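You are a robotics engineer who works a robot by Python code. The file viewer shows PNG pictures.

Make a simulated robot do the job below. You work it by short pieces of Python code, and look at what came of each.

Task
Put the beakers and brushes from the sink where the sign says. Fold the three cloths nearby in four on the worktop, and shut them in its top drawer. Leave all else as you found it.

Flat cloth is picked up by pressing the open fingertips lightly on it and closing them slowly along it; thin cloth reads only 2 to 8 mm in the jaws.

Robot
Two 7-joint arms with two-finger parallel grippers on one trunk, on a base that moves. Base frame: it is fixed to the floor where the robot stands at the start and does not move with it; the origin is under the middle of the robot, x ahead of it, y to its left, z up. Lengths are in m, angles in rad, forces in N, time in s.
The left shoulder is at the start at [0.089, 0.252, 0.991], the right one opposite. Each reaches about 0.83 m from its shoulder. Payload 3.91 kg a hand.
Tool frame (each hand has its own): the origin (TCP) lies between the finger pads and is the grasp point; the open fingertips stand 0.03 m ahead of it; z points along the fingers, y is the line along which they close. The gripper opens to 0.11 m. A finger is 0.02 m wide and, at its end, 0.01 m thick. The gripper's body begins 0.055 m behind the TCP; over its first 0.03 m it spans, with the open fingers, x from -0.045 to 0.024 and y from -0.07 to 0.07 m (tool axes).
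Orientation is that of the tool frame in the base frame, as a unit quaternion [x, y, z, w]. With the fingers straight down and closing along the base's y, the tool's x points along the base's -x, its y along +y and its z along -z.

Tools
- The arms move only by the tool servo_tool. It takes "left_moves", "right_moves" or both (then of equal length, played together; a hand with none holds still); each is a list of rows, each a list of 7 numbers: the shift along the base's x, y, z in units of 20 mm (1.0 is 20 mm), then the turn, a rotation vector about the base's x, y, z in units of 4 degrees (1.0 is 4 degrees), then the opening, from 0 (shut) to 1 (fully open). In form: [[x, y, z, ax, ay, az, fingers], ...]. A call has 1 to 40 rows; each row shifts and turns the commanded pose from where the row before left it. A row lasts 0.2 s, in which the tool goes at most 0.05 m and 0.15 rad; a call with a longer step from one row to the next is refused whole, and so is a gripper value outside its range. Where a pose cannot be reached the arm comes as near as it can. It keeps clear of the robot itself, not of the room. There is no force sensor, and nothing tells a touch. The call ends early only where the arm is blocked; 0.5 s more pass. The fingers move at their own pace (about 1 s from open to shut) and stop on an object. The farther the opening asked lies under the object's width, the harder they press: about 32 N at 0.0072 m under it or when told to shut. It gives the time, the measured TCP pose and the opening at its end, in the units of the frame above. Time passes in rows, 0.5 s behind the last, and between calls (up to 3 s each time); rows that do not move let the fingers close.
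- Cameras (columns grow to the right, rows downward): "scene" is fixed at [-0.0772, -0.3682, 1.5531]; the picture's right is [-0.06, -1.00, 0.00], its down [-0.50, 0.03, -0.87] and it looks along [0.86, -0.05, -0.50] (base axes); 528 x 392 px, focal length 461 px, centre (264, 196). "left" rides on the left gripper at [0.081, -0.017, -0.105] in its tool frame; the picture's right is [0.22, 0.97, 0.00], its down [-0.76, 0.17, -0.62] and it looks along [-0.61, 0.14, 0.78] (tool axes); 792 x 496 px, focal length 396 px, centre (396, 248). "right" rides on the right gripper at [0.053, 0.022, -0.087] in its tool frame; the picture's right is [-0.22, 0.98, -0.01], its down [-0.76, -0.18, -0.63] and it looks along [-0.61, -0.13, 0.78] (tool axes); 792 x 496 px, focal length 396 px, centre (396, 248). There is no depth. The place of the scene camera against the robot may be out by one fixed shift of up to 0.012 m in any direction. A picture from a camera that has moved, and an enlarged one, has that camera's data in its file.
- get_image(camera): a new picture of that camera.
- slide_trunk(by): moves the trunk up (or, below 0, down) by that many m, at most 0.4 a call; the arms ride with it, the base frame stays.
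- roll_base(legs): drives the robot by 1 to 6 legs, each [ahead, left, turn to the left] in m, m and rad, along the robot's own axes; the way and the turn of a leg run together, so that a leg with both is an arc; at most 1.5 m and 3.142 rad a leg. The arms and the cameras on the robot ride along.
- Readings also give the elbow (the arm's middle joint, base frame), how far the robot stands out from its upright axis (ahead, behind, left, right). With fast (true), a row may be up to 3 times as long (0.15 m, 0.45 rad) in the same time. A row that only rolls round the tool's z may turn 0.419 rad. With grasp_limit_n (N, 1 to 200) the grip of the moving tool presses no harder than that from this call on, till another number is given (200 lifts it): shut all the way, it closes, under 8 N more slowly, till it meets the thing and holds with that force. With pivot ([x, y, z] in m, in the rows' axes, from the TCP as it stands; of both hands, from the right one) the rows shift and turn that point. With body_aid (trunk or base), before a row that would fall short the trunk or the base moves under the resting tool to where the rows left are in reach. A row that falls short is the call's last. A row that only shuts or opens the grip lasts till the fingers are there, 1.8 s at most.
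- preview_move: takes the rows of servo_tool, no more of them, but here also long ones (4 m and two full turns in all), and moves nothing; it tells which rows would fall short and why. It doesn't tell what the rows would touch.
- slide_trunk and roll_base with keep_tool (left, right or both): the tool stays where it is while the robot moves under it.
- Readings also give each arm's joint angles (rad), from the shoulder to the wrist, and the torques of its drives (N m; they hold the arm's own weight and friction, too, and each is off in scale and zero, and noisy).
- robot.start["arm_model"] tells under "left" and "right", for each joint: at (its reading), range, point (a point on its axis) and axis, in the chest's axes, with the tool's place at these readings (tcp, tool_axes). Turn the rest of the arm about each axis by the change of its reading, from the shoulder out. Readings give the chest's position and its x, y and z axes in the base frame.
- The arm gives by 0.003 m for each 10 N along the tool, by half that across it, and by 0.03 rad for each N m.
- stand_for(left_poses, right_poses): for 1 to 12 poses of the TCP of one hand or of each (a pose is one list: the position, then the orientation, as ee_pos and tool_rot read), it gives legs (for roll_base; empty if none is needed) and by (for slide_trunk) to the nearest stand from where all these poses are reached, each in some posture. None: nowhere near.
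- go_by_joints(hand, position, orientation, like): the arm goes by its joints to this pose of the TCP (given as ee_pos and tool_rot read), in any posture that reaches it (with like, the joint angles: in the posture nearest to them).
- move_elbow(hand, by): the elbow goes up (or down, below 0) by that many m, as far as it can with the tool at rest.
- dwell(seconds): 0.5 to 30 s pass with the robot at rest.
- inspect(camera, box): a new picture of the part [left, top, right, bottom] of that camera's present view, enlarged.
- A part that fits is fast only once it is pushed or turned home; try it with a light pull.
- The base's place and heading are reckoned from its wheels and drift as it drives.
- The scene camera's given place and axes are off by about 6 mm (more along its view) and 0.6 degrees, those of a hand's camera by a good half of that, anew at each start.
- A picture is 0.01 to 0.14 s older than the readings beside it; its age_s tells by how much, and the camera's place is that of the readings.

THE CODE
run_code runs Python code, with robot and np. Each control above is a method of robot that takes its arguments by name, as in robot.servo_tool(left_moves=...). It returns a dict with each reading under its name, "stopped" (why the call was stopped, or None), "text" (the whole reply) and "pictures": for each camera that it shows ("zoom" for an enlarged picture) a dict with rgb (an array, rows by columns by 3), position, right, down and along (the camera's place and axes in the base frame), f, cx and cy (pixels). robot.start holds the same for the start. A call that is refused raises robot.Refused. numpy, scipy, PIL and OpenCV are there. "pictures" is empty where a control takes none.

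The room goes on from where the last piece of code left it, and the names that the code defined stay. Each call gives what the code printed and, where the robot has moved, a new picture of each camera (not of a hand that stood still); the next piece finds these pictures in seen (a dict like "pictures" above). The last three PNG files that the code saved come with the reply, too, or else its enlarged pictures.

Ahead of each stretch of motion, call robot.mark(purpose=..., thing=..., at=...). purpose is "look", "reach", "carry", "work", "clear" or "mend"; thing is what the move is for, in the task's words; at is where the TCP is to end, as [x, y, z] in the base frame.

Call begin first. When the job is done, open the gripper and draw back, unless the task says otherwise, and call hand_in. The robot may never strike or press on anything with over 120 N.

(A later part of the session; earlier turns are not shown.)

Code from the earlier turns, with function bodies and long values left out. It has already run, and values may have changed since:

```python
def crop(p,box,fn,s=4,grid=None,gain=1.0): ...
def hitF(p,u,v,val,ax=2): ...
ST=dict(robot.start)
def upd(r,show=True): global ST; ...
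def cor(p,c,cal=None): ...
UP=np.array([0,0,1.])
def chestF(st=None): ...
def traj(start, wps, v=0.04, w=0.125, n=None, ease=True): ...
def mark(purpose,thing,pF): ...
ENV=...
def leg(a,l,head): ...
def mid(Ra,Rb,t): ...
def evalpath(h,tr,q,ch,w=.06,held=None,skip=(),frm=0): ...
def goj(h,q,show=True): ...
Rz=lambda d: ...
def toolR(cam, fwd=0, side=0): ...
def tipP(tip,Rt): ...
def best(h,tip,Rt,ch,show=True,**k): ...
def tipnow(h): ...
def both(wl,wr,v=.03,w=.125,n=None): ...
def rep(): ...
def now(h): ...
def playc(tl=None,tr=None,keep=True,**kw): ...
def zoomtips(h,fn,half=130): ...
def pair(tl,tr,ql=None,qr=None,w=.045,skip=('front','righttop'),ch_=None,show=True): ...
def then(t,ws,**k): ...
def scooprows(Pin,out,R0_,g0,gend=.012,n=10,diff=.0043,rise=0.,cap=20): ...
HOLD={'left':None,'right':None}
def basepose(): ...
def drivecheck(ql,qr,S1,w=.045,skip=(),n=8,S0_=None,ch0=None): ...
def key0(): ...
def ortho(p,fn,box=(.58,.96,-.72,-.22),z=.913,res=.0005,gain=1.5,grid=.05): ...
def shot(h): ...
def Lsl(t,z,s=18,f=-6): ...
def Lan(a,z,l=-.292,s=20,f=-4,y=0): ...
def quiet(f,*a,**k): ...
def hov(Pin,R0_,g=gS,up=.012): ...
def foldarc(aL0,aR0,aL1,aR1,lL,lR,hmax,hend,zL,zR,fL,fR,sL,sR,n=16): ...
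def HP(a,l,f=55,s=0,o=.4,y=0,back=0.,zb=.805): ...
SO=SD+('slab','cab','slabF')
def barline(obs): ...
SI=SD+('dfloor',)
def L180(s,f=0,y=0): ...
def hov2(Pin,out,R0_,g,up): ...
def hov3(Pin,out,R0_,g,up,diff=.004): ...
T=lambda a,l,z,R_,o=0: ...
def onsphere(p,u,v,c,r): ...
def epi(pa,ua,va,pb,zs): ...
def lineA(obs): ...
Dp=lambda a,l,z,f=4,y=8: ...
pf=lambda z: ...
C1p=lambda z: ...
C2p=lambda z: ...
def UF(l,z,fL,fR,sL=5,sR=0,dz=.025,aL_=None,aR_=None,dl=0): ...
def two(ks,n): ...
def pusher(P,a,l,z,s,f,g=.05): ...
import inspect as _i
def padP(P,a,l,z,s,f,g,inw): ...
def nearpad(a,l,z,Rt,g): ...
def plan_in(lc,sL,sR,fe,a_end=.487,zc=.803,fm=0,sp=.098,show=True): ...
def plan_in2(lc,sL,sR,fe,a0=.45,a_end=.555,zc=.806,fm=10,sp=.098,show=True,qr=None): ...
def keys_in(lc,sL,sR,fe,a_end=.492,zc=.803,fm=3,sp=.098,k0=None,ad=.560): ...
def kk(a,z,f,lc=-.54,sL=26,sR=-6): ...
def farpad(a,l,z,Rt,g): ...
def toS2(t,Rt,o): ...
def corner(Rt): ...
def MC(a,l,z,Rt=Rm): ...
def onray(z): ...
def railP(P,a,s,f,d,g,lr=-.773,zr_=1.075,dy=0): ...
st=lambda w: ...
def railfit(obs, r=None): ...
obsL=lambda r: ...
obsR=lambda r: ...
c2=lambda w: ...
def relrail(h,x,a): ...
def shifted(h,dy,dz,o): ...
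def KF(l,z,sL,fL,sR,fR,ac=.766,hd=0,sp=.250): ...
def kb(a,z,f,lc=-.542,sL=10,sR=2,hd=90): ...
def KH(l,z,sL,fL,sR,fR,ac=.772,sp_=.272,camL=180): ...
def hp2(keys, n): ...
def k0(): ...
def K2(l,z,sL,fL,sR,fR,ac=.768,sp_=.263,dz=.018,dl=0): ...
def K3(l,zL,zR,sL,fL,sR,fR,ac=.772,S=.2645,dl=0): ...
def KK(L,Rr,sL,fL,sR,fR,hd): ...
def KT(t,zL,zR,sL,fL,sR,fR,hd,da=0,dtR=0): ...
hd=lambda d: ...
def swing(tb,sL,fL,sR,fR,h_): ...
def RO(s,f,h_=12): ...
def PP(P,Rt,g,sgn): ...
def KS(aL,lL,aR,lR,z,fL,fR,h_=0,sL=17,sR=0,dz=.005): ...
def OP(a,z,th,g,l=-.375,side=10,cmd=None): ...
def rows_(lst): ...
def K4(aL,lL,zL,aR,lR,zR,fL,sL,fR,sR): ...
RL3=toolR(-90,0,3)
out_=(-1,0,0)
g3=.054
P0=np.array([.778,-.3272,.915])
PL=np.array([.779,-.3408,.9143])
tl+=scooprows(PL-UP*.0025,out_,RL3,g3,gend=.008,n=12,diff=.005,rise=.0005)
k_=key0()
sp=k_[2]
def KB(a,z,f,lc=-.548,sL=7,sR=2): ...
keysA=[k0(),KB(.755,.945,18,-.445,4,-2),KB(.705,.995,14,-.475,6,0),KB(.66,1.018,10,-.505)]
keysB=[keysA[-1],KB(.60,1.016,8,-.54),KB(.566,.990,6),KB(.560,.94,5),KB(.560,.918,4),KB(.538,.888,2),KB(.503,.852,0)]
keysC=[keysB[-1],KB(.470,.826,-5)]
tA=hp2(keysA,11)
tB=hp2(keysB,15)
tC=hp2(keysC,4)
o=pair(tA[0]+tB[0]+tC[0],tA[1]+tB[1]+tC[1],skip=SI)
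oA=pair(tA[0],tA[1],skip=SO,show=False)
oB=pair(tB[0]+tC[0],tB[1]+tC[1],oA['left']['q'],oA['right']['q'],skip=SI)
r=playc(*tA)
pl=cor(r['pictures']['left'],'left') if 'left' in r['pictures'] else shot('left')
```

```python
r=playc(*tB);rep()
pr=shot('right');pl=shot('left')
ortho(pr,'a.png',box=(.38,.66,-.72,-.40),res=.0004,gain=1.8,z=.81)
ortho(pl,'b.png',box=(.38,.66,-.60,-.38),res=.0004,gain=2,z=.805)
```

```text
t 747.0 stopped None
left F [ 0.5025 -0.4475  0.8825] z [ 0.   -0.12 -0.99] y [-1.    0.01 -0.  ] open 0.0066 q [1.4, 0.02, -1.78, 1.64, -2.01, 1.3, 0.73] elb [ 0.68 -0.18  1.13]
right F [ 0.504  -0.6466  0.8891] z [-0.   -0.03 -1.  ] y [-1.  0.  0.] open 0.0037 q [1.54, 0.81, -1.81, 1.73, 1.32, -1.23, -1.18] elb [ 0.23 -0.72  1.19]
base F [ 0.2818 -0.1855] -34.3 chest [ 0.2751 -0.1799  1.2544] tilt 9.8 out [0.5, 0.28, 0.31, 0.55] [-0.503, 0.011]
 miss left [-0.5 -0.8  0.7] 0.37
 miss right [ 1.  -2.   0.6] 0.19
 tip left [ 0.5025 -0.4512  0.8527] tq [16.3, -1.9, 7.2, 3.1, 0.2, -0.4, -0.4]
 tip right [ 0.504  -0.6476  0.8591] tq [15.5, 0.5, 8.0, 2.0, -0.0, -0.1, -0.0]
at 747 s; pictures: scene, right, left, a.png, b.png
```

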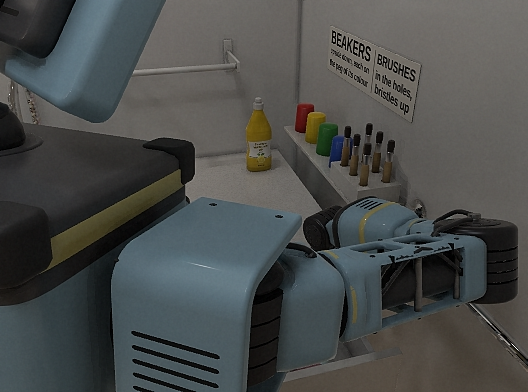

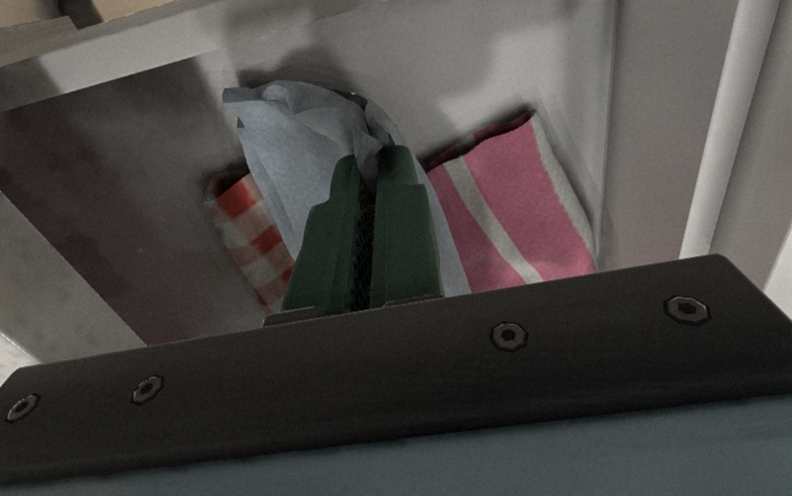

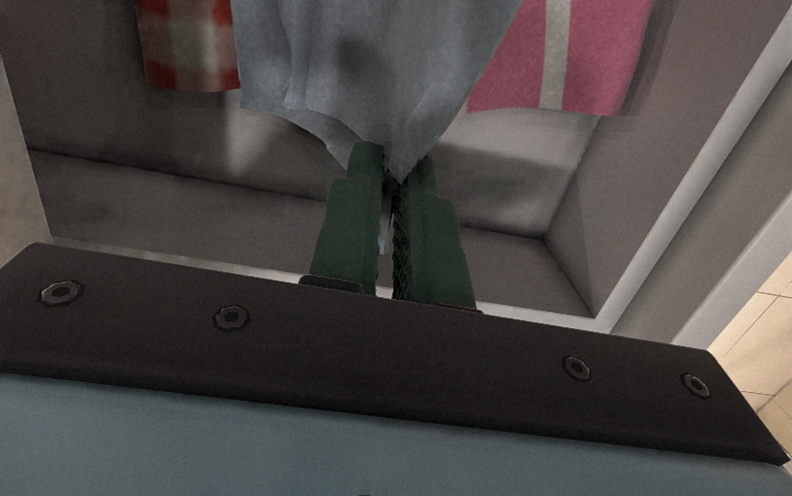

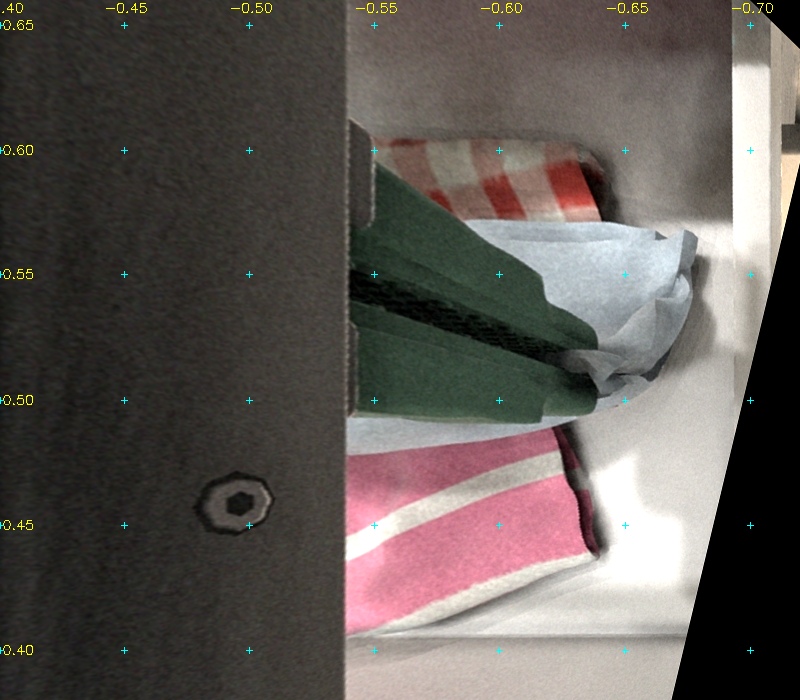

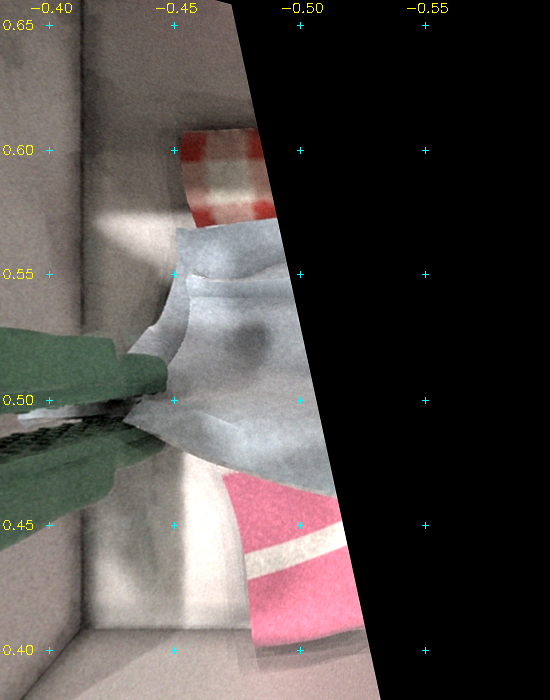

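```python
lL=-.548+sp/2;lR=-.548-sp/2
t1=hp2([k0(),KB(.480,.833,-3),KB(.463,.815,-7)],5)
tl,tr=t1
RLd=toolR(-90,-8,7);RRd=toolR(-90,-8,2);g_=.022
tl=tl+then(tl,[farpad(.466,lL,.813,RLd,g_)],n=3);tr=tr+then(tr,[farpad(.466,lR,.819,RRd,g_)],n=3)
RLe=toolR(-90,-12,7);RRe=toolR(-90,-12,2)
tl+=then(tl,[farpad(.445,lL,.811,RLe,g_)],n=3);tr+=then(tr,[farpad(.445,lR,.817,RRe,g_)],n=3)
tl+=then(tl,[farpad(.452,lL,.85,RLe,g_)],n=2);tr+=then(tr,[farpad(.452,lR,.856,RRe,g_)],n=2)
tl+=then(tl,[farpad(.485,lL+.004,.925,toolR(-90,-2,7),g_)],n=3);tr+=then(tr,[farpad(.485,lR+.012,.931,toolR(-90,-2,2),g_)],n=3)
o=pair(tl,tr,skip=SI)
```

```text
left 16 [1.49, 0.0, -1.67, 1.77, -1.9, 1.41, 0.82] 0.028 ('dfront', 'hand', 10) b 0.121 mg 0.38 err 0.000 q4 1.56-1.77
right 16 [1.66, 0.9, -1.78, 1.93, 1.41, -1.38, -1.12] 0.020 ('railR', 'fore', 10) b 0.217 mg 0.58 err 0.000 q4 1.71-1.93
 apart 0.052 at row 15
at 747 s; pictures: none, as the robot has not moved
```

```python
tl,tr=hp2([k0(),KB(.480,.833,-3,sL=8,sR=4),KB(.463,.815,-7,sL=9,sR=5)],5)
RLd=toolR(-90,-8,9);RRd=toolR(-90,-8,5)
tl=tl+then(tl,[farpad(.466,lL,.813,RLd,g_)],n=3);tr=tr+then(tr,[farpad(.466,lR,.819,RRd,g_)],n=3)
RLe=toolR(-90,-11,9);RRe=toolR(-90,-11,6)
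tl+=then(tl,[farpad(.445,lL,.811,RLe,g_)],n=3);tr+=then(tr,[farpad(.445,lR,.817,RRe,g_)],n=3)
tl+=then(tl,[farpad(.452,lL,.85,RLe,g_)],n=2);tr+=then(tr,[farpad(.452,lR,.856,RRe,g_)],n=2)
tl+=then(tl,[farpad(.49,lL+.012,.935,toolR(-90,-2,8),g_)],n=3);tr+=then(tr,[farpad(.49,lR+.015,.941,toolR(-90,-2,2),g_)],n=3)
o=pair(tl,tr,skip=SI)
assert min(o['left']['d'],o['right']['d'])>.018 and o['dd']>.035
r=playc(tl[:5],tr[:5])
mark('clear','blue cloth',tl[-1][0])
r=playc(tl[5:],tr[5:]);rep()
pr=shot('right');pl=shot('left')
ortho(pr,'a.png',box=(.36,.66,-.72,-.40),res=.0004,gain=1.8,z=.805)
ortho(pl,'b.png',box=(.36,.66,-.60,-.38),res=.0004,gain=2,z=.80)
```

```text
left 16 [1.51, 0.04, -1.66, 1.83, -1.9, 1.42, 0.84] 0.028 ('dfront', 'hand', 10) b 0.121 mg 0.39 err 0.000 q4 1.60-1.83
right 16 [1.68, 0.89, -1.77, 1.93, 1.43, -1.4, -1.11] 0.025 ('railR', 'fore', 10) b 0.216 mg 0.58 err 0.000 q4 1.73-1.93
 apart 0.058 at row 11
t 749.4 stopped None
left F [ 0.4658 -0.4469  0.8455] z [-0.12 -0.16 -0.98] y [-0.99  0.01  0.12] open 0.0046 q [1.3, 0.01, -1.79, 1.6, -2.05, 1.18, 0.72] elb [ 0.66 -0.17  1.1 ]
right F [ 0.4675 -0.6446  0.8521] z [-0.12 -0.09 -0.99] y [-0.99  0.01  0.12] open 0.0037 q [1.49, 0.79, -1.87, 1.73, 1.26, -1.28, -1.13] elb [ 0.23 -0.72  1.18]
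base F [ 0.2818 -0.1854] -34.3 chest [ 0.2751 -0.1799  1.2544] tilt 9.8 out [0.48, 0.28, 0.31, 0.55] [-0.503, 0.011]
 miss left [-0.8 -1.3  1.1] 0.46
 miss right [ 0.9 -1.5  0.9] 0.33
t 752.1 stopped None
left F [ 0.4795 -0.4351  0.9656] z [-0.04 -0.14 -0.99] y [-1.    0.    0.04] open 0.0222 q [1.52, 0.04, -1.67, 1.83, -1.89, 1.4, 0.84] elb [ 0.69 -0.18  1.17]
right F [ 0.48   -0.6315  0.9722] z [-0.04 -0.03 -1.  ] y [-1.   -0.    0.04] open 0.0218 q [1.69, 0.89, -1.77, 1.93, 1.44, -1.4, -1.12] elb [ 0.2  -0.73  1.23]
base F [ 0.2818 -0.1854] -34.3 chest [ 0.2754 -0.1803  1.2538] tilt 9.9 out [0.48, 0.28, 0.31, 0.57] [-0.503, 0.011]
 miss left [-0.6 -0.9  0.5] 0.24
 miss right [-0.1 -1.9  0.9] 0.1
 tip left [ 0.4784 -0.4393  0.9359] tq [17.1, -2.8, 7.8, 2.4, 0.1, -0.2, -0.3]
 tip right [ 0.4789 -0.6325  0.9422] tq [14.2, -0.6, 8.9, 1.4, -0.0, -0.0, -0.0]
at 752 s; pictures: scene, right, left, a.png, b.png
```

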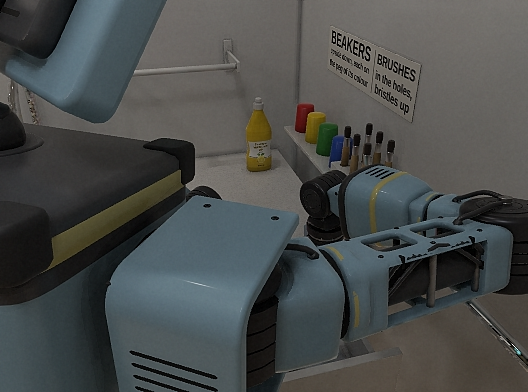

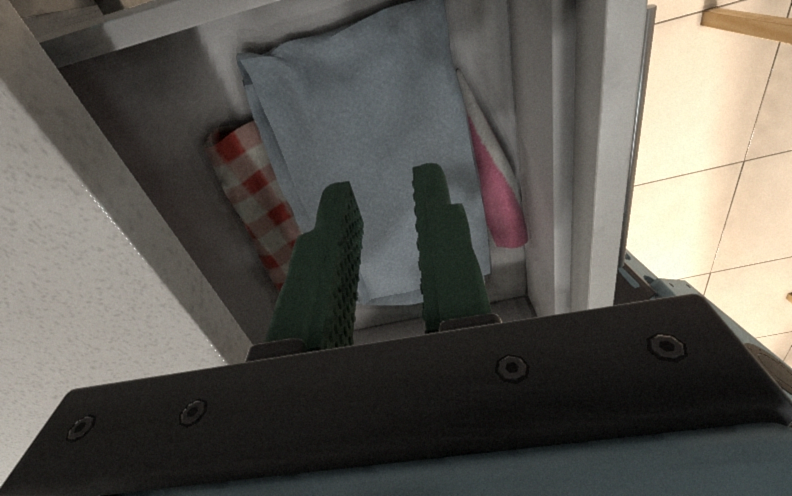

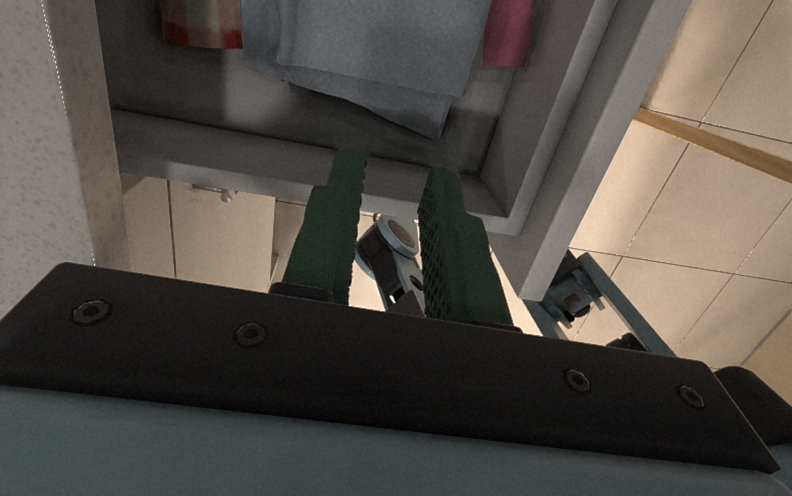

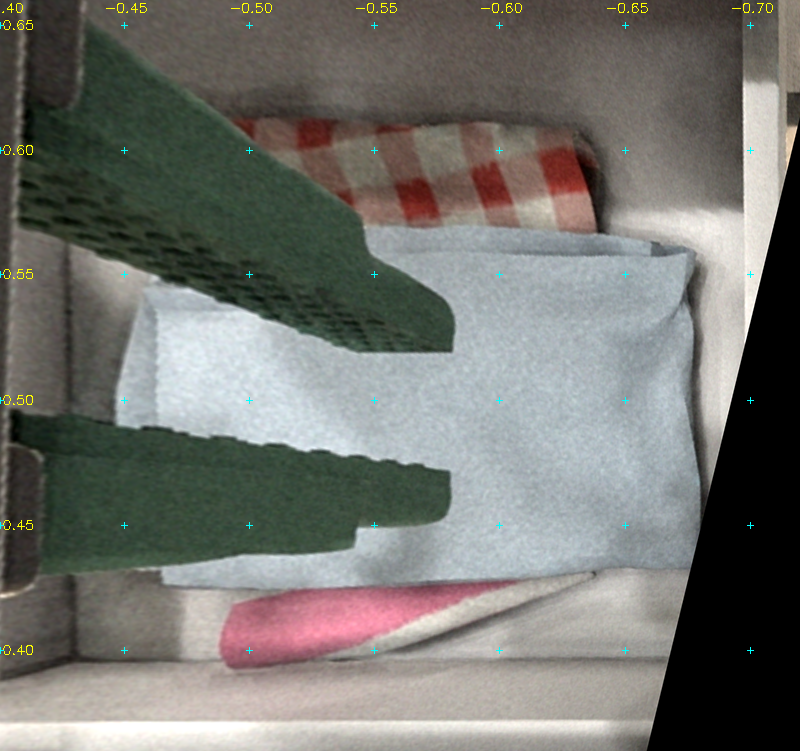

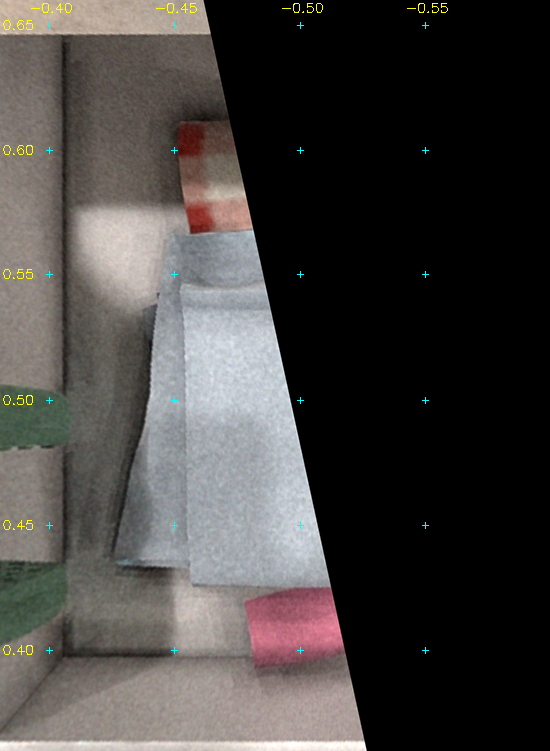

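```python
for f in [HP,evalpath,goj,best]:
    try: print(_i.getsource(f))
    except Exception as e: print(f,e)
print(type(ENV))
try:
    for k,v in (ENV.items() if isinstance(ENV,dict) else enumerate(ENV)): print(k,v)
except Exception as e: print(e)
for uv in[(545,20),(552,150),(555,300),(575,20),(572,150),(570,300),(605,20),(590,150),(575,300),(645,10),(630,150),(617,300),(652,20),(640,150),(625,250)]:
    print(uv,hitF(pr,*uv,.88))
```

```text
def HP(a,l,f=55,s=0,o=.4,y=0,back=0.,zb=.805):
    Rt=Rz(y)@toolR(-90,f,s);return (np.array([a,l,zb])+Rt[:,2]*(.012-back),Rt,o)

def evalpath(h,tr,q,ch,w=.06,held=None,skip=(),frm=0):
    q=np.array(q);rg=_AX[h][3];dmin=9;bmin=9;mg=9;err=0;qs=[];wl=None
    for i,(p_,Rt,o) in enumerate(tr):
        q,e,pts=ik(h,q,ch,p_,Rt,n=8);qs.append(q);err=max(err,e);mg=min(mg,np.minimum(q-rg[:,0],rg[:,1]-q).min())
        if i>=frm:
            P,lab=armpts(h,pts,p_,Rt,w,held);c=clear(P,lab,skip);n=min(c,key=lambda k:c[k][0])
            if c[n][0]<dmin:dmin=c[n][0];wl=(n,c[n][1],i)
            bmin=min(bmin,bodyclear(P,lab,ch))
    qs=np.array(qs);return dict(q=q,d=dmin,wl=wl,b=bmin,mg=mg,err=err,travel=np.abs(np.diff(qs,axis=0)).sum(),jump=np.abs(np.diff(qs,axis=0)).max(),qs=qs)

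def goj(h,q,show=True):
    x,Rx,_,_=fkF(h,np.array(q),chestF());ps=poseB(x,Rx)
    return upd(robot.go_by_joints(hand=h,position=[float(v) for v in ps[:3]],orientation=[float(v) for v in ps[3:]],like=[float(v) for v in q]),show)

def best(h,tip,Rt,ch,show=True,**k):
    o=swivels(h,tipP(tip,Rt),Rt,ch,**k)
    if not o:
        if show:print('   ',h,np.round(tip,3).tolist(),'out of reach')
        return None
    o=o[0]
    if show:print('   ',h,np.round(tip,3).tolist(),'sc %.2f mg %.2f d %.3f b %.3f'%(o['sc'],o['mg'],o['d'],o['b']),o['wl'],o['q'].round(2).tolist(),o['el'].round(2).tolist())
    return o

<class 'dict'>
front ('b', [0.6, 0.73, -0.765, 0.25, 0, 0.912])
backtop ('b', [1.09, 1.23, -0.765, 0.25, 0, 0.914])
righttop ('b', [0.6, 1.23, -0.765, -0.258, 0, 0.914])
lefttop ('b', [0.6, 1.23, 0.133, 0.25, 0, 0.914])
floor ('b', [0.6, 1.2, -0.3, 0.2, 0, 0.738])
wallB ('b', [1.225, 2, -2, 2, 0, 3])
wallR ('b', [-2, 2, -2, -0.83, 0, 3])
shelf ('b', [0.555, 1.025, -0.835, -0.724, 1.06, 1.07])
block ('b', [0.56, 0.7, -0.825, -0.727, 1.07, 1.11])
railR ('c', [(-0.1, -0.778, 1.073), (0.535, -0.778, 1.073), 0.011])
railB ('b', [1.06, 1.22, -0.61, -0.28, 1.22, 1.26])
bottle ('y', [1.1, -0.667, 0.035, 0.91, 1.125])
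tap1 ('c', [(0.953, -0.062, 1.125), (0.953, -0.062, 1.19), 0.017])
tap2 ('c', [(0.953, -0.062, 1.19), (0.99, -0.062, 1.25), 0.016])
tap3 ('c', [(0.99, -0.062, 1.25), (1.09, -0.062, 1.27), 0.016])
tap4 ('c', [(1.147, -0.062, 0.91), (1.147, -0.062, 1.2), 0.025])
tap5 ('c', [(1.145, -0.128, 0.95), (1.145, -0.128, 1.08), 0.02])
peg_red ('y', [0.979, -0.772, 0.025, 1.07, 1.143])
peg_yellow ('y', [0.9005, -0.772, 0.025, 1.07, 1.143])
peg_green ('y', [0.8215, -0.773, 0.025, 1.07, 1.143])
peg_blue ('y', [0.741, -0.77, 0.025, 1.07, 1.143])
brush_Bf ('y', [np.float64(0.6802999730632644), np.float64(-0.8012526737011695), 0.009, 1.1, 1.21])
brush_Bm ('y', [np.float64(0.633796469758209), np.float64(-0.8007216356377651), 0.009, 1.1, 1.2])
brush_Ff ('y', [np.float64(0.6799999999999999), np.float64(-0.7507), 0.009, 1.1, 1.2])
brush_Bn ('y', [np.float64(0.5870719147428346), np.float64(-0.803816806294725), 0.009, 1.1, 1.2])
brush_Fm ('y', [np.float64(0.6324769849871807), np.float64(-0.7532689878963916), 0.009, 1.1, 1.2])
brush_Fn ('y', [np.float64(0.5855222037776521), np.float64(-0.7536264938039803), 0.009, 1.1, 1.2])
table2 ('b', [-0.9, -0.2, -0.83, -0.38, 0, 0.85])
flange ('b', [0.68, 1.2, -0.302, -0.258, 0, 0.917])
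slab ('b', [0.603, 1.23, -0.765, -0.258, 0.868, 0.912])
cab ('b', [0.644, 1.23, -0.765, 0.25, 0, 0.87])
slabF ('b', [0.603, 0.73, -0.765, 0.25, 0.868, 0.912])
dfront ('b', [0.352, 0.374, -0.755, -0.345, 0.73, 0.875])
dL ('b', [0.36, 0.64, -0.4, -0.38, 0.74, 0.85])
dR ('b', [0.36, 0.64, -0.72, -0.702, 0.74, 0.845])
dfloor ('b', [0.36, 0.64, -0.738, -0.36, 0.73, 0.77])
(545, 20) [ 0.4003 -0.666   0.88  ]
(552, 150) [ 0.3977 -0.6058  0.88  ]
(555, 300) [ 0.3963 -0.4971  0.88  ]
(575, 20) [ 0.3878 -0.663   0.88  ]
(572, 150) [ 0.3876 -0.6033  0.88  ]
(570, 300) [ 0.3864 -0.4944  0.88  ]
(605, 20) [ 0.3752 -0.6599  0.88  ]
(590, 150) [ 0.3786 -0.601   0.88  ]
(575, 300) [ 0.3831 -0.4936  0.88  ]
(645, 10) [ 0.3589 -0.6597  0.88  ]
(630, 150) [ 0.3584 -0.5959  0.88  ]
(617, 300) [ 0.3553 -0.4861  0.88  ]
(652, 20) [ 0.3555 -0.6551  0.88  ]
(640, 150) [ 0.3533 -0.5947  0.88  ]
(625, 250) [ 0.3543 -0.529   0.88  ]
at 752 s; pictures: none, as the robot has not moved
```

```python
ch=chestF();q0=ST['right_joint angles']
SB=SI+('dfront','dL','dR')
def dpath(f0,f1,s0=0,s1=0,y0=0):
    ws=[(np.array([.40,-.60,.955]),toolR(-90,f0*.3,s0),.3),(np.array([.315,-.555,.915]),Rz(y0)@toolR(-90,f0*.75,s0),.35),HP(.315,-.5465,f0,s0,.35,y0,back=.035),HP(.315,-.5465,f0,s0,.35,y0,back=-.003)]
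    t=both(None,ws)[1]
    p=[HP(a,-.5465+.0065*(a-.315)/.29,f0+(f1-f0)*u,s0+(s1-s0)*u,0,y0*(1-u),back=-.003,zb=.805+.0033*u) for u,a in zip(np.linspace(0,1,15),np.linspace(.315,.605,15))]
    return t,rows_(p)
for par in[(20,55),(30,55),(40,55),(48,55),(55,55),(40,50),(45,45)]:
    t,p=dpath(*par);e=evalpath('right',t,q0,ch,w=.04,skip=SI);e2=evalpath('right',p,e['q'],ch,w=.02,skip=SB)
    print(par,len(t),'| %.3f'%e['d'],e['wl'],'b %.3f mg %.2f err %.3f'%(e['b'],e['mg'],e['err']),e['q'].round(2).tolist(),'| %.3f'%e2['d'],e2['wl'],'b %.3f mg %.2f err %.3f'%(e2['b'],e2['mg'],e2['err']),e2['q'].round(2).tolist())
```

```text
(20, 55) 13 | 0.005 ('dfront', 'hand', 12) b 0.103 mg 0.01 err 0.028 [1.23, 1.28, -2.11, 2.33, 0.29, -0.81, -0.57] | -0.002 ('railR', 'elbow', 10) b 0.108 mg 0.18 err 0.000 [1.04, 0.73, -1.7, 1.76, -0.22, -0.56, -0.14]
(30, 55) 13 | 0.005 ('dfront', 'hand', 12) b 0.110 mg 0.01 err 0.034 [1.22, 1.32, -2.21, 2.32, -0.1, -0.68, -0.32] | -0.001 ('railR', 'elbow', 10) b 0.109 mg 0.19 err 0.000 [1.15, 0.71, -1.84, 1.76, -0.29, -0.58, 0.02]
(40, 55) 13 | 0.006 ('dfront', 'hand', 12) b 0.112 mg 0.01 err 0.038 [1.32, 1.3, -2.44, 2.27, -0.62, -0.65, 0.13] | 0.010 ('railR', 'elbow', 10) b 0.111 mg 0.12 err 0.000 [1.34, 0.65, -2.12, 1.76, -0.39, -0.64, 0.31]
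(48, 55) 14 | 0.008 ('dfront', 'hand', 13) b 0.114 mg 0.01 err 0.036 [1.29, 1.27, -2.5, 2.21, -0.98, -0.72, 0.42] | 0.012 ('railR', 'elbow', 8) b 0.112 mg 0.07 err 0.000 [1.41, 0.61, -2.22, 1.76, -0.43, -0.67, 0.42]
(55, 55) 14 | 0.010 ('dfront', 'hand', 13) b 0.116 mg 0.01 err 0.034 [1.21, 1.25, -2.49, 2.15, -1.22, -0.82, 0.61] | 0.009 ('railR', 'elbow', 7) b 0.113 mg 0.07 err 0.000 [1.43, 0.6, -2.24, 1.76, -0.43, -0.68, 0.45]
(40, 50) 13 | 0.006 ('dfront', 'hand', 12) b 0.112 mg 0.01 err 0.038 [1.32, 1.3, -2.44, 2.27, -0.62, -0.65, 0.13] | 0.015 ('railR', 'elbow', 9) b 0.110 mg 0.12 err 0.000 [1.42, 0.62, -2.17, 1.77, -0.21, -0.63, 0.23]
(45, 45) 14 | 0.007 ('dfront', 'hand', 13) b 0.113 mg 0.01 err 0.035 [1.32, 1.28, -2.5, 2.23, -0.86, -0.69, 0.32] | 0.008 ('slab', 'hand', 14) b 0.111 mg 0.07 err 0.000 [1.54, 0.55, -2.3, 1.77, -0.07, -0.62, 0.25]
at 752 s; pictures: none, as the robot has not moved
```

```python
def fpath(h,cam,f0,f1,l0,l1,z0,z1,s0=0,s1=0,n=15):
    def Rf(f,s): return toolR(cam,f,s)
    def P_(a,l,z,f,s):
        Rt=Rf(f,s);c=max((Rt@np.array([sx*.01,sy*.0105,0]))[0] for sx in(-1,1) for sy in(-1,1));return (np.array([a-c,l,z]),Rt,0)
    st=tipnow(h);R_0=now(h)[1]
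    ws=[(np.array([.40,(st[1]+l0)/2,.94]),mid(R_0,Rf(f0,s0),.5),0),(np.array([.335,l0,.905]),mid(R_0,Rf(f0,s0),.9),0),P_(.342,l0,z0,f0,s0)]
    t=both(ws,None)[0] if h=='left' else both(None,ws)[1]
    p=[P_(.354+.29*u,l0+(l1-l0)*u,z0+(z1-z0)*u,f0+(f1-f0)*u,s0+(s1-s0)*u) for u in np.linspace(0,1,n)]
    return t,rows_(p)
def tryp(h,*par,**k):
    t,p=fpath(h,*par,**k);e=evalpath(h,t,ST[h+'_joint angles'],ch,w=.01,skip=SB);e2=evalpath(h,p,e['q'],ch,w=.01,skip=SB+('cab',))
    print(h,par,k,len(t),'| %.3f'%e['d'],e['wl'],'b %.3f mg %.2f err %.3f'%(e['b'],e['mg'],e['err']),e['q'].round(2).tolist(),'| %.3f'%e2['d'],e2['wl'],'b %.3f mg %.2f err %.3f'%(e2['b'],e2['mg'],e2['err']),e2['q'].round(2).tolist())
for par in[(-90,15,58,-.56,-.56,.85,.838),(-90,25,62,-.60,-.60,.845,.835),(-90,20,60,-.50,-.50,.845,.835),(180,20,58,-.56,-.56,.845,.838),(180,25,60,-.62,-.62,.845,.838),(0,20,58,-.56,-.56,.845,.838)]:
    tryp('right',*par)
for par in[(-90,15,58,-.47,-.47,.85,.838),(-90,20,60,-.42,-.42,.84,.815),(180,20,58,-.45,-.45,.845,.83)]:
    tryp('left',*par,s0=10,s1=20)
```

```text
right (-90, 15, 58, -0.56, -0.56, 0.85, 0.838) {} 10 | 0.022 ('wallR', 'elbow', 1) b 0.109 mg 0.01 err 0.012 [1.37, 1.34, -2.0, 2.44, 0.67, -0.97, -0.8] | -0.004 ('slab', 'hand', 14) b 0.117 mg 0.09 err 0.000 [1.04, 0.76, -1.58, 1.77, -0.13, -0.52, -0.26]
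right (-90, 25, 62, -0.6, -0.6, 0.845, 0.835) {} 10 | 0.022 ('wallR', 'elbow', 1) b 0.150 mg 0.04 err 0.000 [1.35, 1.48, -2.02, 2.36, 0.55, -0.67, -0.88] | -0.002 ('railR', 'elbow', 11) b 0.156 mg 0.17 err 0.000 [0.96, 0.79, -1.48, 1.67, -0.27, -0.36, -0.18]
right (-90, 20, 60, -0.5, -0.5, 0.845, 0.835) {} 11 | 0.022 ('wallR', 'elbow', 2) b 0.049 mg 0.01 err 0.050 [1.26, 1.22, -2.06, 2.5, 0.34, -1.02, -0.52] | -0.002 ('slab', 'hand', 14) b 0.057 mg 0.01 err 0.007 [1.05, 0.67, -1.69, 1.83, -0.3, -0.68, -0.08]
right (180, 20, 58, -0.56, -0.56, 0.845, 0.838) {} 16 | 0.022 ('wallR', 'elbow', 3) b 0.115 mg 0.01 err 0.013 [1.25, 1.38, -1.94, 2.44, 0.53, -0.88, 0.8] | -0.002 ('railR', 'elbow', 11) b 0.116 mg 0.09 err 0.000 [1.02, 0.76, -1.56, 1.77, -0.11, -0.52, 1.28]
right (180, 25, 60, -0.62, -0.62, 0.845, 0.838) {} 16 | 0.022 ('wallR', 'elbow', 2) b 0.172 mg 0.10 err 0.000 [1.32, 1.51, -1.96, 2.31, 0.65, -0.64, 0.59] | -0.002 ('railR', 'elbow', 12) b 0.175 mg 0.22 err 0.000 [0.98, 0.81, -1.46, 1.65, -0.08, -0.32, 1.22]
right (0, 20, 58, -0.56, -0.56, 0.845, 0.838) {} 15 | 0.022 ('wallR', 'elbow', 4) b 0.101 mg 0.01 err 0.023 [1.46, 1.36, -2.16, 2.44, 0.51, -0.85, -2.29] | 0.000 ('railR', 'elbow', 12) b 0.116 mg 0.09 err 0.000 [1.12, 0.75, -1.69, 1.77, -0.19, -0.53, -1.7]
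left (-90, 15, 58, -0.47, -0.47, 0.85, 0.838) {'s0': 10, 's1': 20} 9 | 0.076 ('slabF', 'elbow', 6) b -0.014 mg 0.01 err 0.011 [0.78, -0.39, -1.6, 1.5, -2.83, 1.86, 0.69] | -0.006 ('slab', 'hand', 14) b -0.006 mg 0.02 err 0.000 [1.38, -0.14, -2.18, 1.49, -2.83, 1.65, 0.92]
left (-90, 20, 60, -0.42, -0.42, 0.84, 0.815) {'s0': 10, 's1': 20} 10 | 0.076 ('slabF', 'elbow', 9) b -0.056 mg 0.01 err 0.000 [0.99, -0.38, -1.86, 1.63, -2.58, 1.87, 1.03] | 0.001 ('slab', 'hand', 14) b -0.043 mg 0.04 err 0.000 [1.39, -0.13, -2.34, 1.59, -2.83, 1.7, 1.08]
left (180, 20, 58, -0.45, -0.45, 0.845, 0.83) {'s0': 10, 's1': 20} 16 | 0.074 ('slabF', 'elbow', 15) b -0.029 mg 0.01 err 0.018 [0.91, -0.39, -1.76, 1.54, -2.69, 1.88, -0.64] | 0.001 ('slab', 'hand', 14) b -0.025 mg 0.01 err 0.000 [1.27, -0.15, -2.09, 1.4, -2.83, 1.78, -0.45]
at 752 s; pictures: none, as the robot has not moved
```

```python
def Pf(a,l,z,f,s=0,cam=-90):
    Rt=toolR(cam,f,s);c=max((Rt@np.array([sx*.01,sy*.0105,0]))[0] for sx in(-1,1) for sy in(-1,1));return (np.array([a-c,l,z]),Rt,0)
def test(da,dl,f0,f1,mode,l0=-.5465,s=0):
    ch2=(ch[0]+[da,dl,0],ch[1]);p0,R_0,o0=now('right');st=(p0+[da,dl,0],R_0,o0)
    if mode=='bar':
        ws=[(np.array([.305,l0,.895]),toolR(-90,f0*.6,s),.33),HP(.315,l0,f0,s,.33,back=.03),HP(.315,l0,f0,s,.33,back=-.003)]
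        p=[HP(.315+.29*u,l0+.0065*u,f0+(f1-f0)*u,s,0,back=-.003,zb=.805+.0033*u) for u in np.linspace(0,1,15)]
    else:
        ws=[(np.array([.325,l0,.90]),toolR(-90,f0*.6,s),0),Pf(.344,l0,.84,f0,s)]
        p=[Pf(.354+.29*u,l0,.84-.008*u,f0+(f1-f0)*u,s) for u in np.linspace(0,1,15)]
    t=traj(st,[(tipP(a,b),b,c) for a,b,c in ws]);e=evalpath('right',t,q0,ch2,w=.035,skip=SB);e2=evalpath('right',rows_(p),e['q'],ch2,w=.012,skip=SB+('cab',))
    e3=evalpath('right',rows_(p),e['q'],ch2,w=.012,skip=SB+('cab','slab','slabF'))
    print(mode,da,dl,f0,f1,s,len(t),'| %.3f'%e['d'],e['wl'],'b %.2f mg %.2f err %.3f'%(e['b'],e['mg'],e['err']),'| %.3f'%e2['d'],e2['wl'],'%.3f'%e3['d'],e3['wl'],'b %.2f mg %.2f err %.3f'%(e2['b'],e2['mg'],e2['err']),e2['q'].round(2).tolist())
for da,dl in[(-.12,.08),(-.14,.10),(-.10,.12),(-.16,.08)]:
    for f0,f1 in[(55,55),(48,50)]:
        test(da,dl,f0,f1,'bar')
```

```text
bar -0.12 0.08 55 55 0 11 | 0.090 ('railR', 'elbow', 10) b 0.18 mg 0.24 err 0.000 | 0.023 ('slab', 'hand', 14) 0.075 ('railR', 'elbow', 5) b 0.18 mg 0.59 err 0.000 [1.27, 0.46, -1.84, 1.18, -0.07, -0.21, -0.05]
bar -0.12 0.08 48 50 0 10 | 0.085 ('railR', 'elbow', 9) b 0.18 mg 0.25 err 0.000 | 0.016 ('slab', 'hand', 14) 0.072 ('railR', 'elbow', 5) b 0.18 mg 0.55 err 0.000 [1.34, 0.44, -1.92, 1.18, 0.32, -0.23, -0.34]
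bar -0.14 0.1 55 55 0 11 | 0.111 ('railR', 'elbow', 10) b 0.20 mg 0.33 err 0.000 | 0.023 ('slab', 'hand', 14) 0.097 ('railR', 'elbow', 5) b 0.17 mg 0.66 err 0.000 [1.28, 0.4, -1.83, 1.02, 0.06, -0.11, -0.16]
bar -0.14 0.1 48 50 0 10 | 0.101 ('railR', 'elbow', 9) b 0.20 mg 0.34 err 0.000 | 0.016 ('slab', 'hand', 14) 0.092 ('railR', 'elbow', 4) b 0.17 mg 0.58 err 0.000 [1.38, 0.37, -1.98, 1.02, 0.52, -0.12, -0.47]
bar -0.1 0.12 55 55 0 11 | 0.133 ('railR', 'fore', 7) b 0.20 mg 0.31 err 0.000 | 0.023 ('slab', 'hand', 14) 0.112 ('railR', 'elbow', 7) b 0.19 mg 0.66 err 0.000 [1.28, 0.53, -1.86, 1.16, -0.23, -0.13, 0.12]
bar -0.1 0.12 48 50 0 10 | 0.127 ('railR', 'fore', 9) b 0.21 mg 0.32 err 0.000 | 0.016 ('slab', 'hand', 14) 0.109 ('railR', 'elbow', 6) b 0.19 mg 0.60 err 0.000 [1.37, 0.51, -1.96, 1.16, 0.31, -0.14, -0.32]
bar -0.16 0.08 55 55 0 11 | 0.088 ('railR', 'elbow', 10) b 0.19 mg 0.32 err 0.000 | 0.023 ('slab', 'hand', 14) 0.080 ('railR', 'elbow', 4) b 0.16 mg 0.64 err 0.000 [1.28, 0.33, -1.83, 0.97, 0.14, -0.12, -0.22]
bar -0.16 0.08 48 50 0 10 | 0.078 ('railR', 'elbow', 9) b 0.19 mg 0.33 err 0.000 | 0.016 ('slab', 'hand', 14) 0.073 ('railR', 'elbow', 3) b 0.16 mg 0.58 err 0.000 [1.37, 0.3, -1.99, 0.96, 0.57, -0.14, -0.5]
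at 752 s; pictures: none, as the robot has not moved
```

```python
a0,l0,h0=basepose();S1=(a0-.12,l0+.08,h0)
drivecheck(ST['left_joint angles'],ST['right_joint angles'],S1,w=.022,skip=SI)
lg=leg(*S1);print(lg)
mark('reach','top drawer',np.array([.308,-.5465,.81]))
r=upd(robot.roll_base(legs=[lg]));HOLD['left']=HOLD['right']=None
rep()
pr=shot('right');pl=shot('left')
ortho(pr,'a.png',box=(.24,.50,-.70,-.40),res=.0004,gain=1.6,z=.812,grid=.02)
```

```text
drive left (np.float64(0.059238892315450875), 'dfront', 'hand')
 drive right (np.float64(0.026270166361424943), 'wallR', 'elbow')
[-0.14421508558334248, -0.0013903521990246378, 0.0]
t 754.0 stopped None
left F [ 0.3594 -0.3548  0.9658] z [-0.04 -0.14 -0.99] y [-1.    0.    0.04] open 0.0222 q [1.52, 0.04, -1.67, 1.83, -1.89, 1.4, 0.84] elb [ 0.57 -0.1   1.17]
right F [ 0.3608 -0.551   0.972 ] z [-0.04 -0.04 -1.  ] y [-1.    0.    0.04] open 0.0218 q [1.68, 0.89, -1.77, 1.92, 1.44, -1.4, -1.12] elb [ 0.09 -0.65  1.23]
base F [ 0.1593 -0.1056] -34.3 chest [ 0.1564 -0.0998  1.2536] tilt 9.9 out [0.48, 0.28, 0.31, 0.57] [-0.503, 0.011]
 tip left [ 0.3583 -0.359   0.9361] tq [15.7, -1.4, 7.8, 2.1, 0.0, -0.4, -0.4]
 tip right [ 0.3597 -0.5521  0.942 ] tq [14.1, 0.2, 8.3, 1.5, -0.1, -0.1, -0.1]
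at 754 s; pictures: scene, right, left, a.png
```

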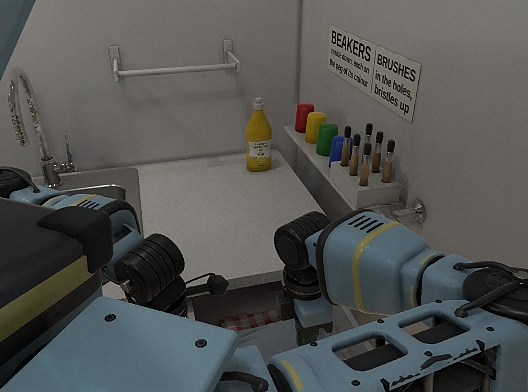

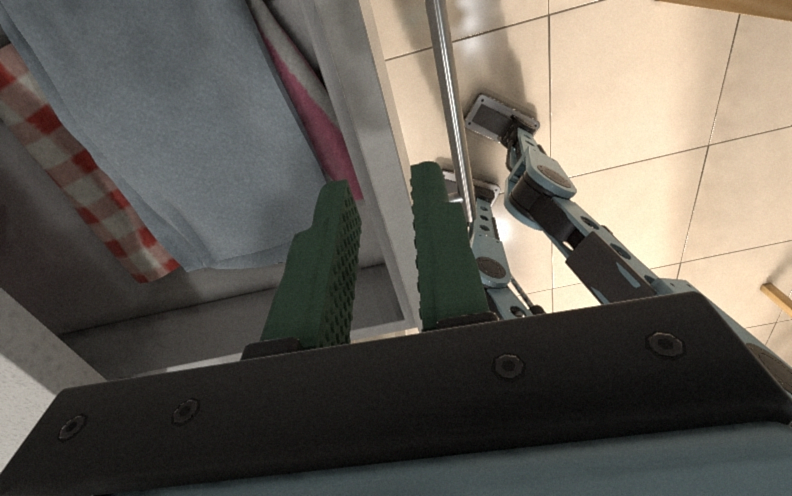

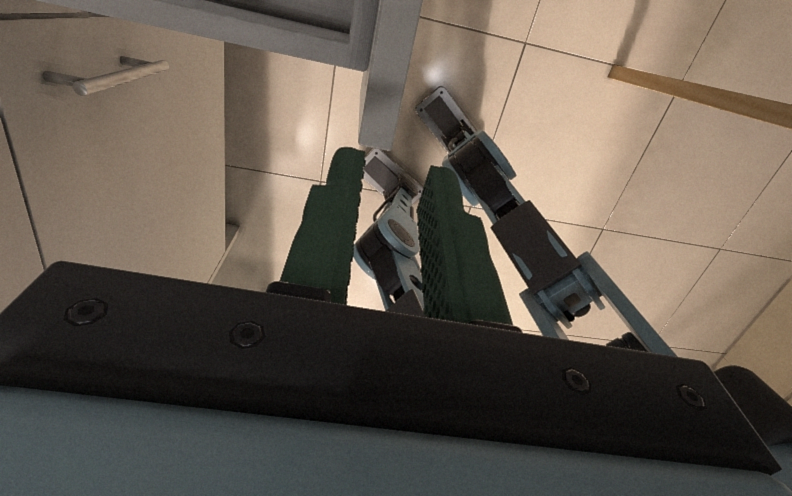

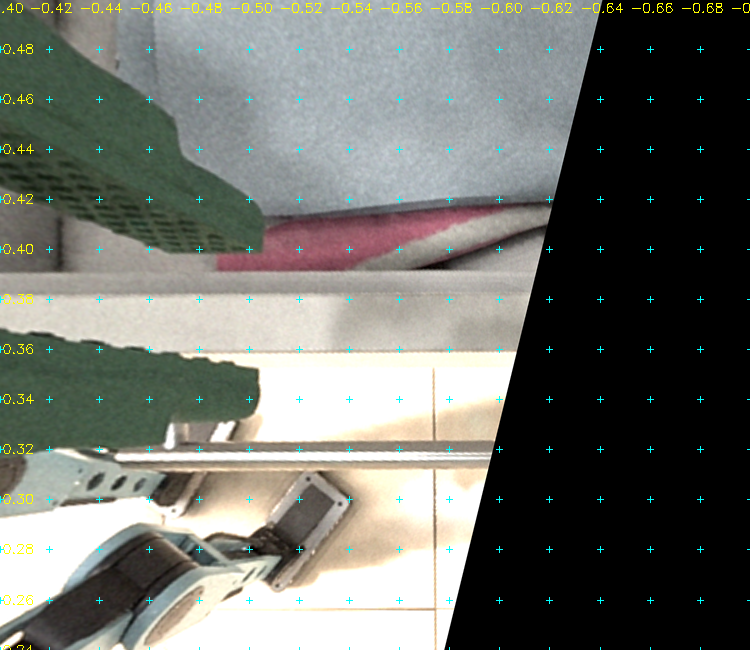

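```python
lb=-.55
wr=[(np.array([.302,lb,.895]),toolR(-90,33,0),.36),HP(.3175,lb,55,0,.36,back=.035,zb=.8065),HP(.3175,lb,55,0,.36,back=-.003,zb=.8065)]
wl=[(np.array([.42,-.27,1.0]),toolR(-90,0,8),.6),(np.array([.48,-.16,1.06]),toolR(-90,5,8),1.)]
tl,tr=both(wl,wr);o=pair(tl,tr,skip=SB)
push=rows_([HP(.3175+.2875*u,lb+.0065*u,55,0,0,back=-.003,zb=.8065+.002*u) for u in np.linspace(0,1,15)])
o2=pair(None,push,o['left']['q'],o['right']['q'],w=.012,skip=SB+('cab',),show=False);print(o2['right']['d'],o2['right']['wl'],o2['right']['mg'],o2['right']['jump'])
print(np.round([x[0]+x[1][:,2]*.03 for x in tr],3))
```

```text
left 12 [1.77, 0.74, -1.49, 2.46, -1.64, 1.58, 0.74] 0.171 ('slabF', 'hand', 7) b 0.068 mg 0.05 err 0.000 q4 1.87-2.46
right 12 [0.69, 1.21, -1.45, 1.92, -0.76, -0.28, 0.22] 0.091 ('railR', 'elbow', 11) b 0.184 mg 0.24 err 0.000 q4 1.92-2.27
 apart 0.074 at row 0
0.023220362664570948 ('slab', 'hand', 14) 0.5947350391430688 0.1027554643906341
[[ 0.351 -0.552  0.941]
 [ 0.337 -0.551  0.937]
 [ 0.325 -0.551  0.93 ]
 [ 0.315 -0.55   0.92 ]
 [ 0.307 -0.55   0.909]
 [ 0.302 -0.55   0.897]
 [ 0.301 -0.55   0.884]
 [ 0.3   -0.55   0.868]
 [ 0.299 -0.55   0.849]
 [ 0.299 -0.55   0.818]
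 [ 0.319 -0.55   0.803]
 [ 0.33  -0.55   0.798]]
at 754 s; pictures: none, as the robot has not moved
```

```python
wl=[(np.array([.45,-.27,1.01]),toolR(-90,0,8),.6),(np.array([.56,-.17,1.08]),toolR(-90,8,8),1.)]
tl,tr=both(wl,wr,n=15);o=pair(tl,tr,skip=SB)
assert o['left']['err']<.002 and o['left']['b']>.08 and o['right']['err']<.002
r=playc(tl,tr);rep()
_=zoomtips('right','a.png',170)
```

```text
left 15 [1.8, 0.83, -1.48, 2.28, -1.64, 1.59, 0.46] 0.151 ('slabF', 'hand', 8) b 0.116 mg 0.23 err 0.000 q4 1.86-2.28
right 15 [0.69, 1.21, -1.46, 1.92, -0.77, -0.29, 0.22] 0.090 ('railR', 'elbow', 14) b 0.184 mg 0.24 err 0.000 q4 1.92-2.27
 apart 0.072 at row 0
t 757.4 stopped None
left F [ 0.5553 -0.1654  1.1092] z [ 0.14 -0.14 -0.98] y [-0.99  0.   -0.14] open 0.1082 q [1.79, 0.83, -1.47, 2.28, -1.64, 1.59, 0.46] elb [0.64 0.15 1.27]
right F [ 0.3046 -0.5492  0.8149] z [ 0.82 -0.   -0.57] y [-0.57  0.   -0.82] open 0.0395 q [0.61, 1.2, -1.36, 1.92, -0.68, -0.26, 0.11] elb [-0.08 -0.6   1.12]
base F [ 0.1591 -0.1055] -34.3 chest [ 0.1549 -0.0987  1.2543] tilt 9.7 out [0.42, 0.28, 0.54, 0.62] [-0.503, 0.011]
 miss left [-0.6  0.4 -0.2] 0.08
 miss right [-0.6  0.8 -0.2] 0.12
 tip left [ 0.5594 -0.1696  1.0798] tq [14.7, -0.9, 5.9, -0.4, 0.0, -0.2, -0.2]
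 tip right [ 0.3292 -0.5492  0.7977] tq [7.1, 10.0, 5.8, 5.0, -0.2, -0.2, -0.1]
at 757 s; pictures: scene, right, left, a.png
```

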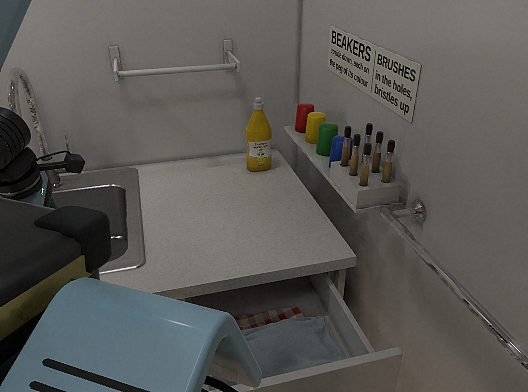

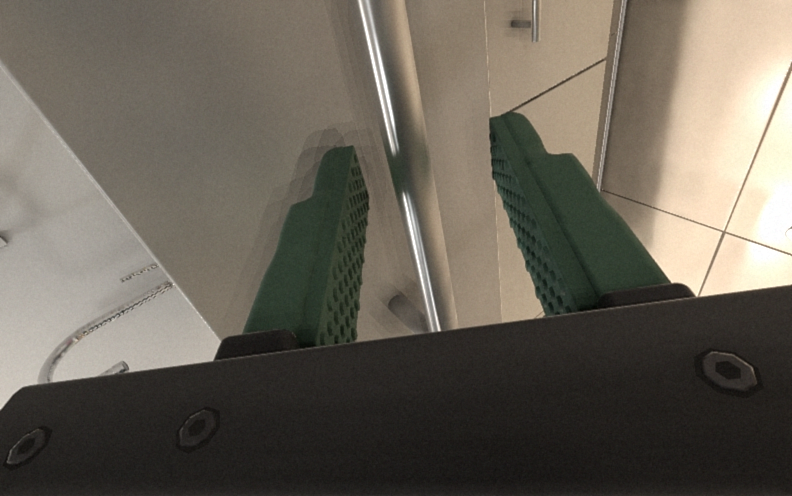

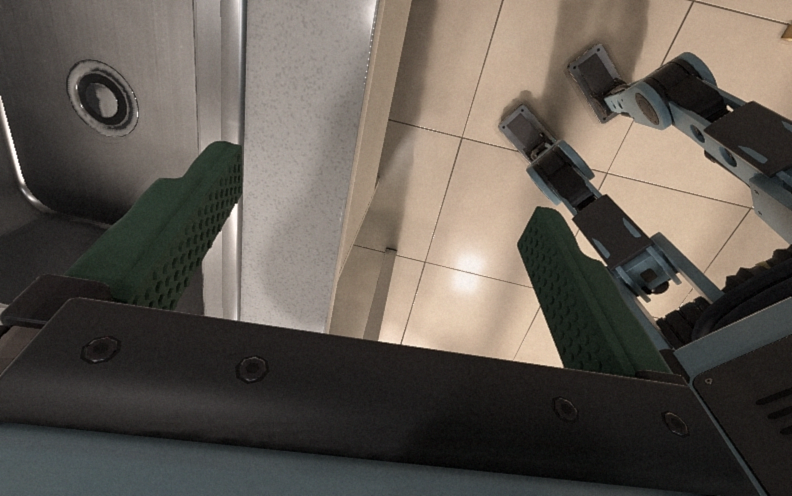

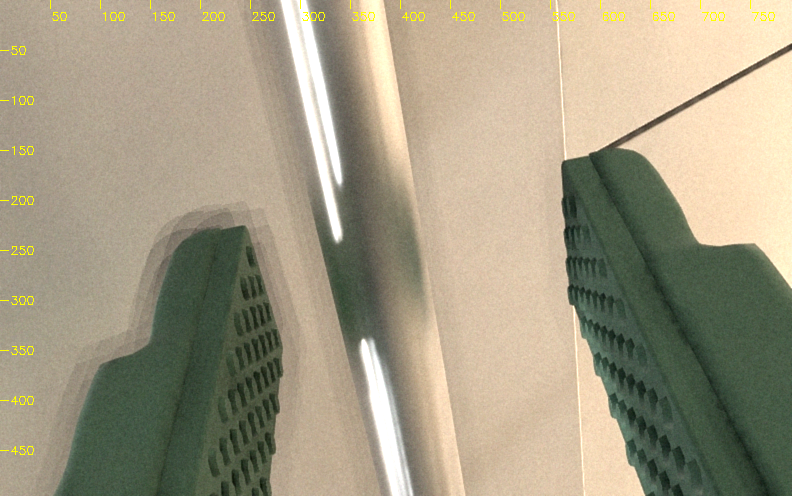

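```python
pr=shot('right')
zs=[hitF(pr,u,v,.3175,0) for u,v in[(381,0),(405,150),(424,250)]];print(zs)
zb0=float(np.mean([z_[2] for z_ in zs]));zb0=float(np.clip(zb0,.806,.813));print(zb0)
tr=both(None,[HP(.3175,lb,55,0,.14,back=-.003,zb=zb0)],n=2)[1]
tr+=then(tr,[HP(.3175,lb,55,0,0,back=-.003,zb=zb0)],n=1);tr+=[tr[-1]]*2
r=playc(None,tr)
assert .008<ST['right_opening']<.016,ST['right_opening']
def DP(a): u=(a-.3175)/.2875;return HP(a,lb+.004*u,55,0,0,back=-.003,zb=zb0+.001*u)
uu=np.linspace(0,1,18)[1:];uu=uu*uu*(3-2*uu)
tr=rows_([DP(.3175+(.595-.3175)*u) for u in uu])
mark('work','top drawer',DP(.606)[0])
r=playc(None,tr);rep()
```

```text
[array([ 0.3175, -0.596 ,  0.8079]), array([ 0.3175, -0.5627,  0.8101]), array([ 0.3175, -0.5292,  0.8113])]
0.8097666666666666
t 759.0 stopped None
left F [ 0.5551 -0.1654  1.1091] z [ 0.14 -0.14 -0.98] y [-0.99  0.   -0.14] open 0.1082 q [1.79, 0.83, -1.47, 2.28, -1.64, 1.59, 0.46] elb [0.64 0.15 1.27]
right F [ 0.3051 -0.5496  0.8199] z [ 0.82 -0.   -0.57] y [-0.57  0.   -0.82] open 0.0115 q [0.62, 1.21, -1.36, 1.93, -0.67, -0.27, 0.11] elb [-0.08 -0.6   1.12]
base F [ 0.1591 -0.1055] -34.3 chest [ 0.1549 -0.0987  1.2543] tilt 9.7 out [0.42, 0.28, 0.54, 0.62] [-0.503, 0.011]
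 miss right [-0.1  0.4  1.5] 0.12
t 762.9 stopped None
left F [ 0.5549 -0.1651  1.1094] z [ 0.14 -0.14 -0.98] y [-0.99  0.   -0.14] open 0.1082 q [1.79, 0.83, -1.47, 2.28, -1.64, 1.59, 0.46] elb [0.64 0.15 1.27]
right F [ 0.5826 -0.5421  0.8214] z [ 0.82  0.02 -0.57] y [-0.57  0.01 -0.82] open 0.0115 q [1.25, 0.5, -1.79, 1.22, 0.02, -0.19, -0.17] elb [ 0.17 -0.58  1.1 ]
base F [ 0.1592 -0.1055] -34.3 chest [ 0.1546 -0.0982  1.2543] tilt 9.7 out [0.62, 0.28, 0.54, 0.47] [-0.503, 0.011]
 miss right [-0.1  4.1  2.1] 1.03
 tip left [ 0.5591 -0.1693  1.08  ] tq [14.3, 0.2, 6.7, -0.7, 0.0, -0.4, -0.3]
 tip right [ 0.6072 -0.5416  0.8042] tq [16.4, 3.9, 6.4, -0.8, -0.5, -1.0, -0.3]
at 763 s; pictures: scene, right
```

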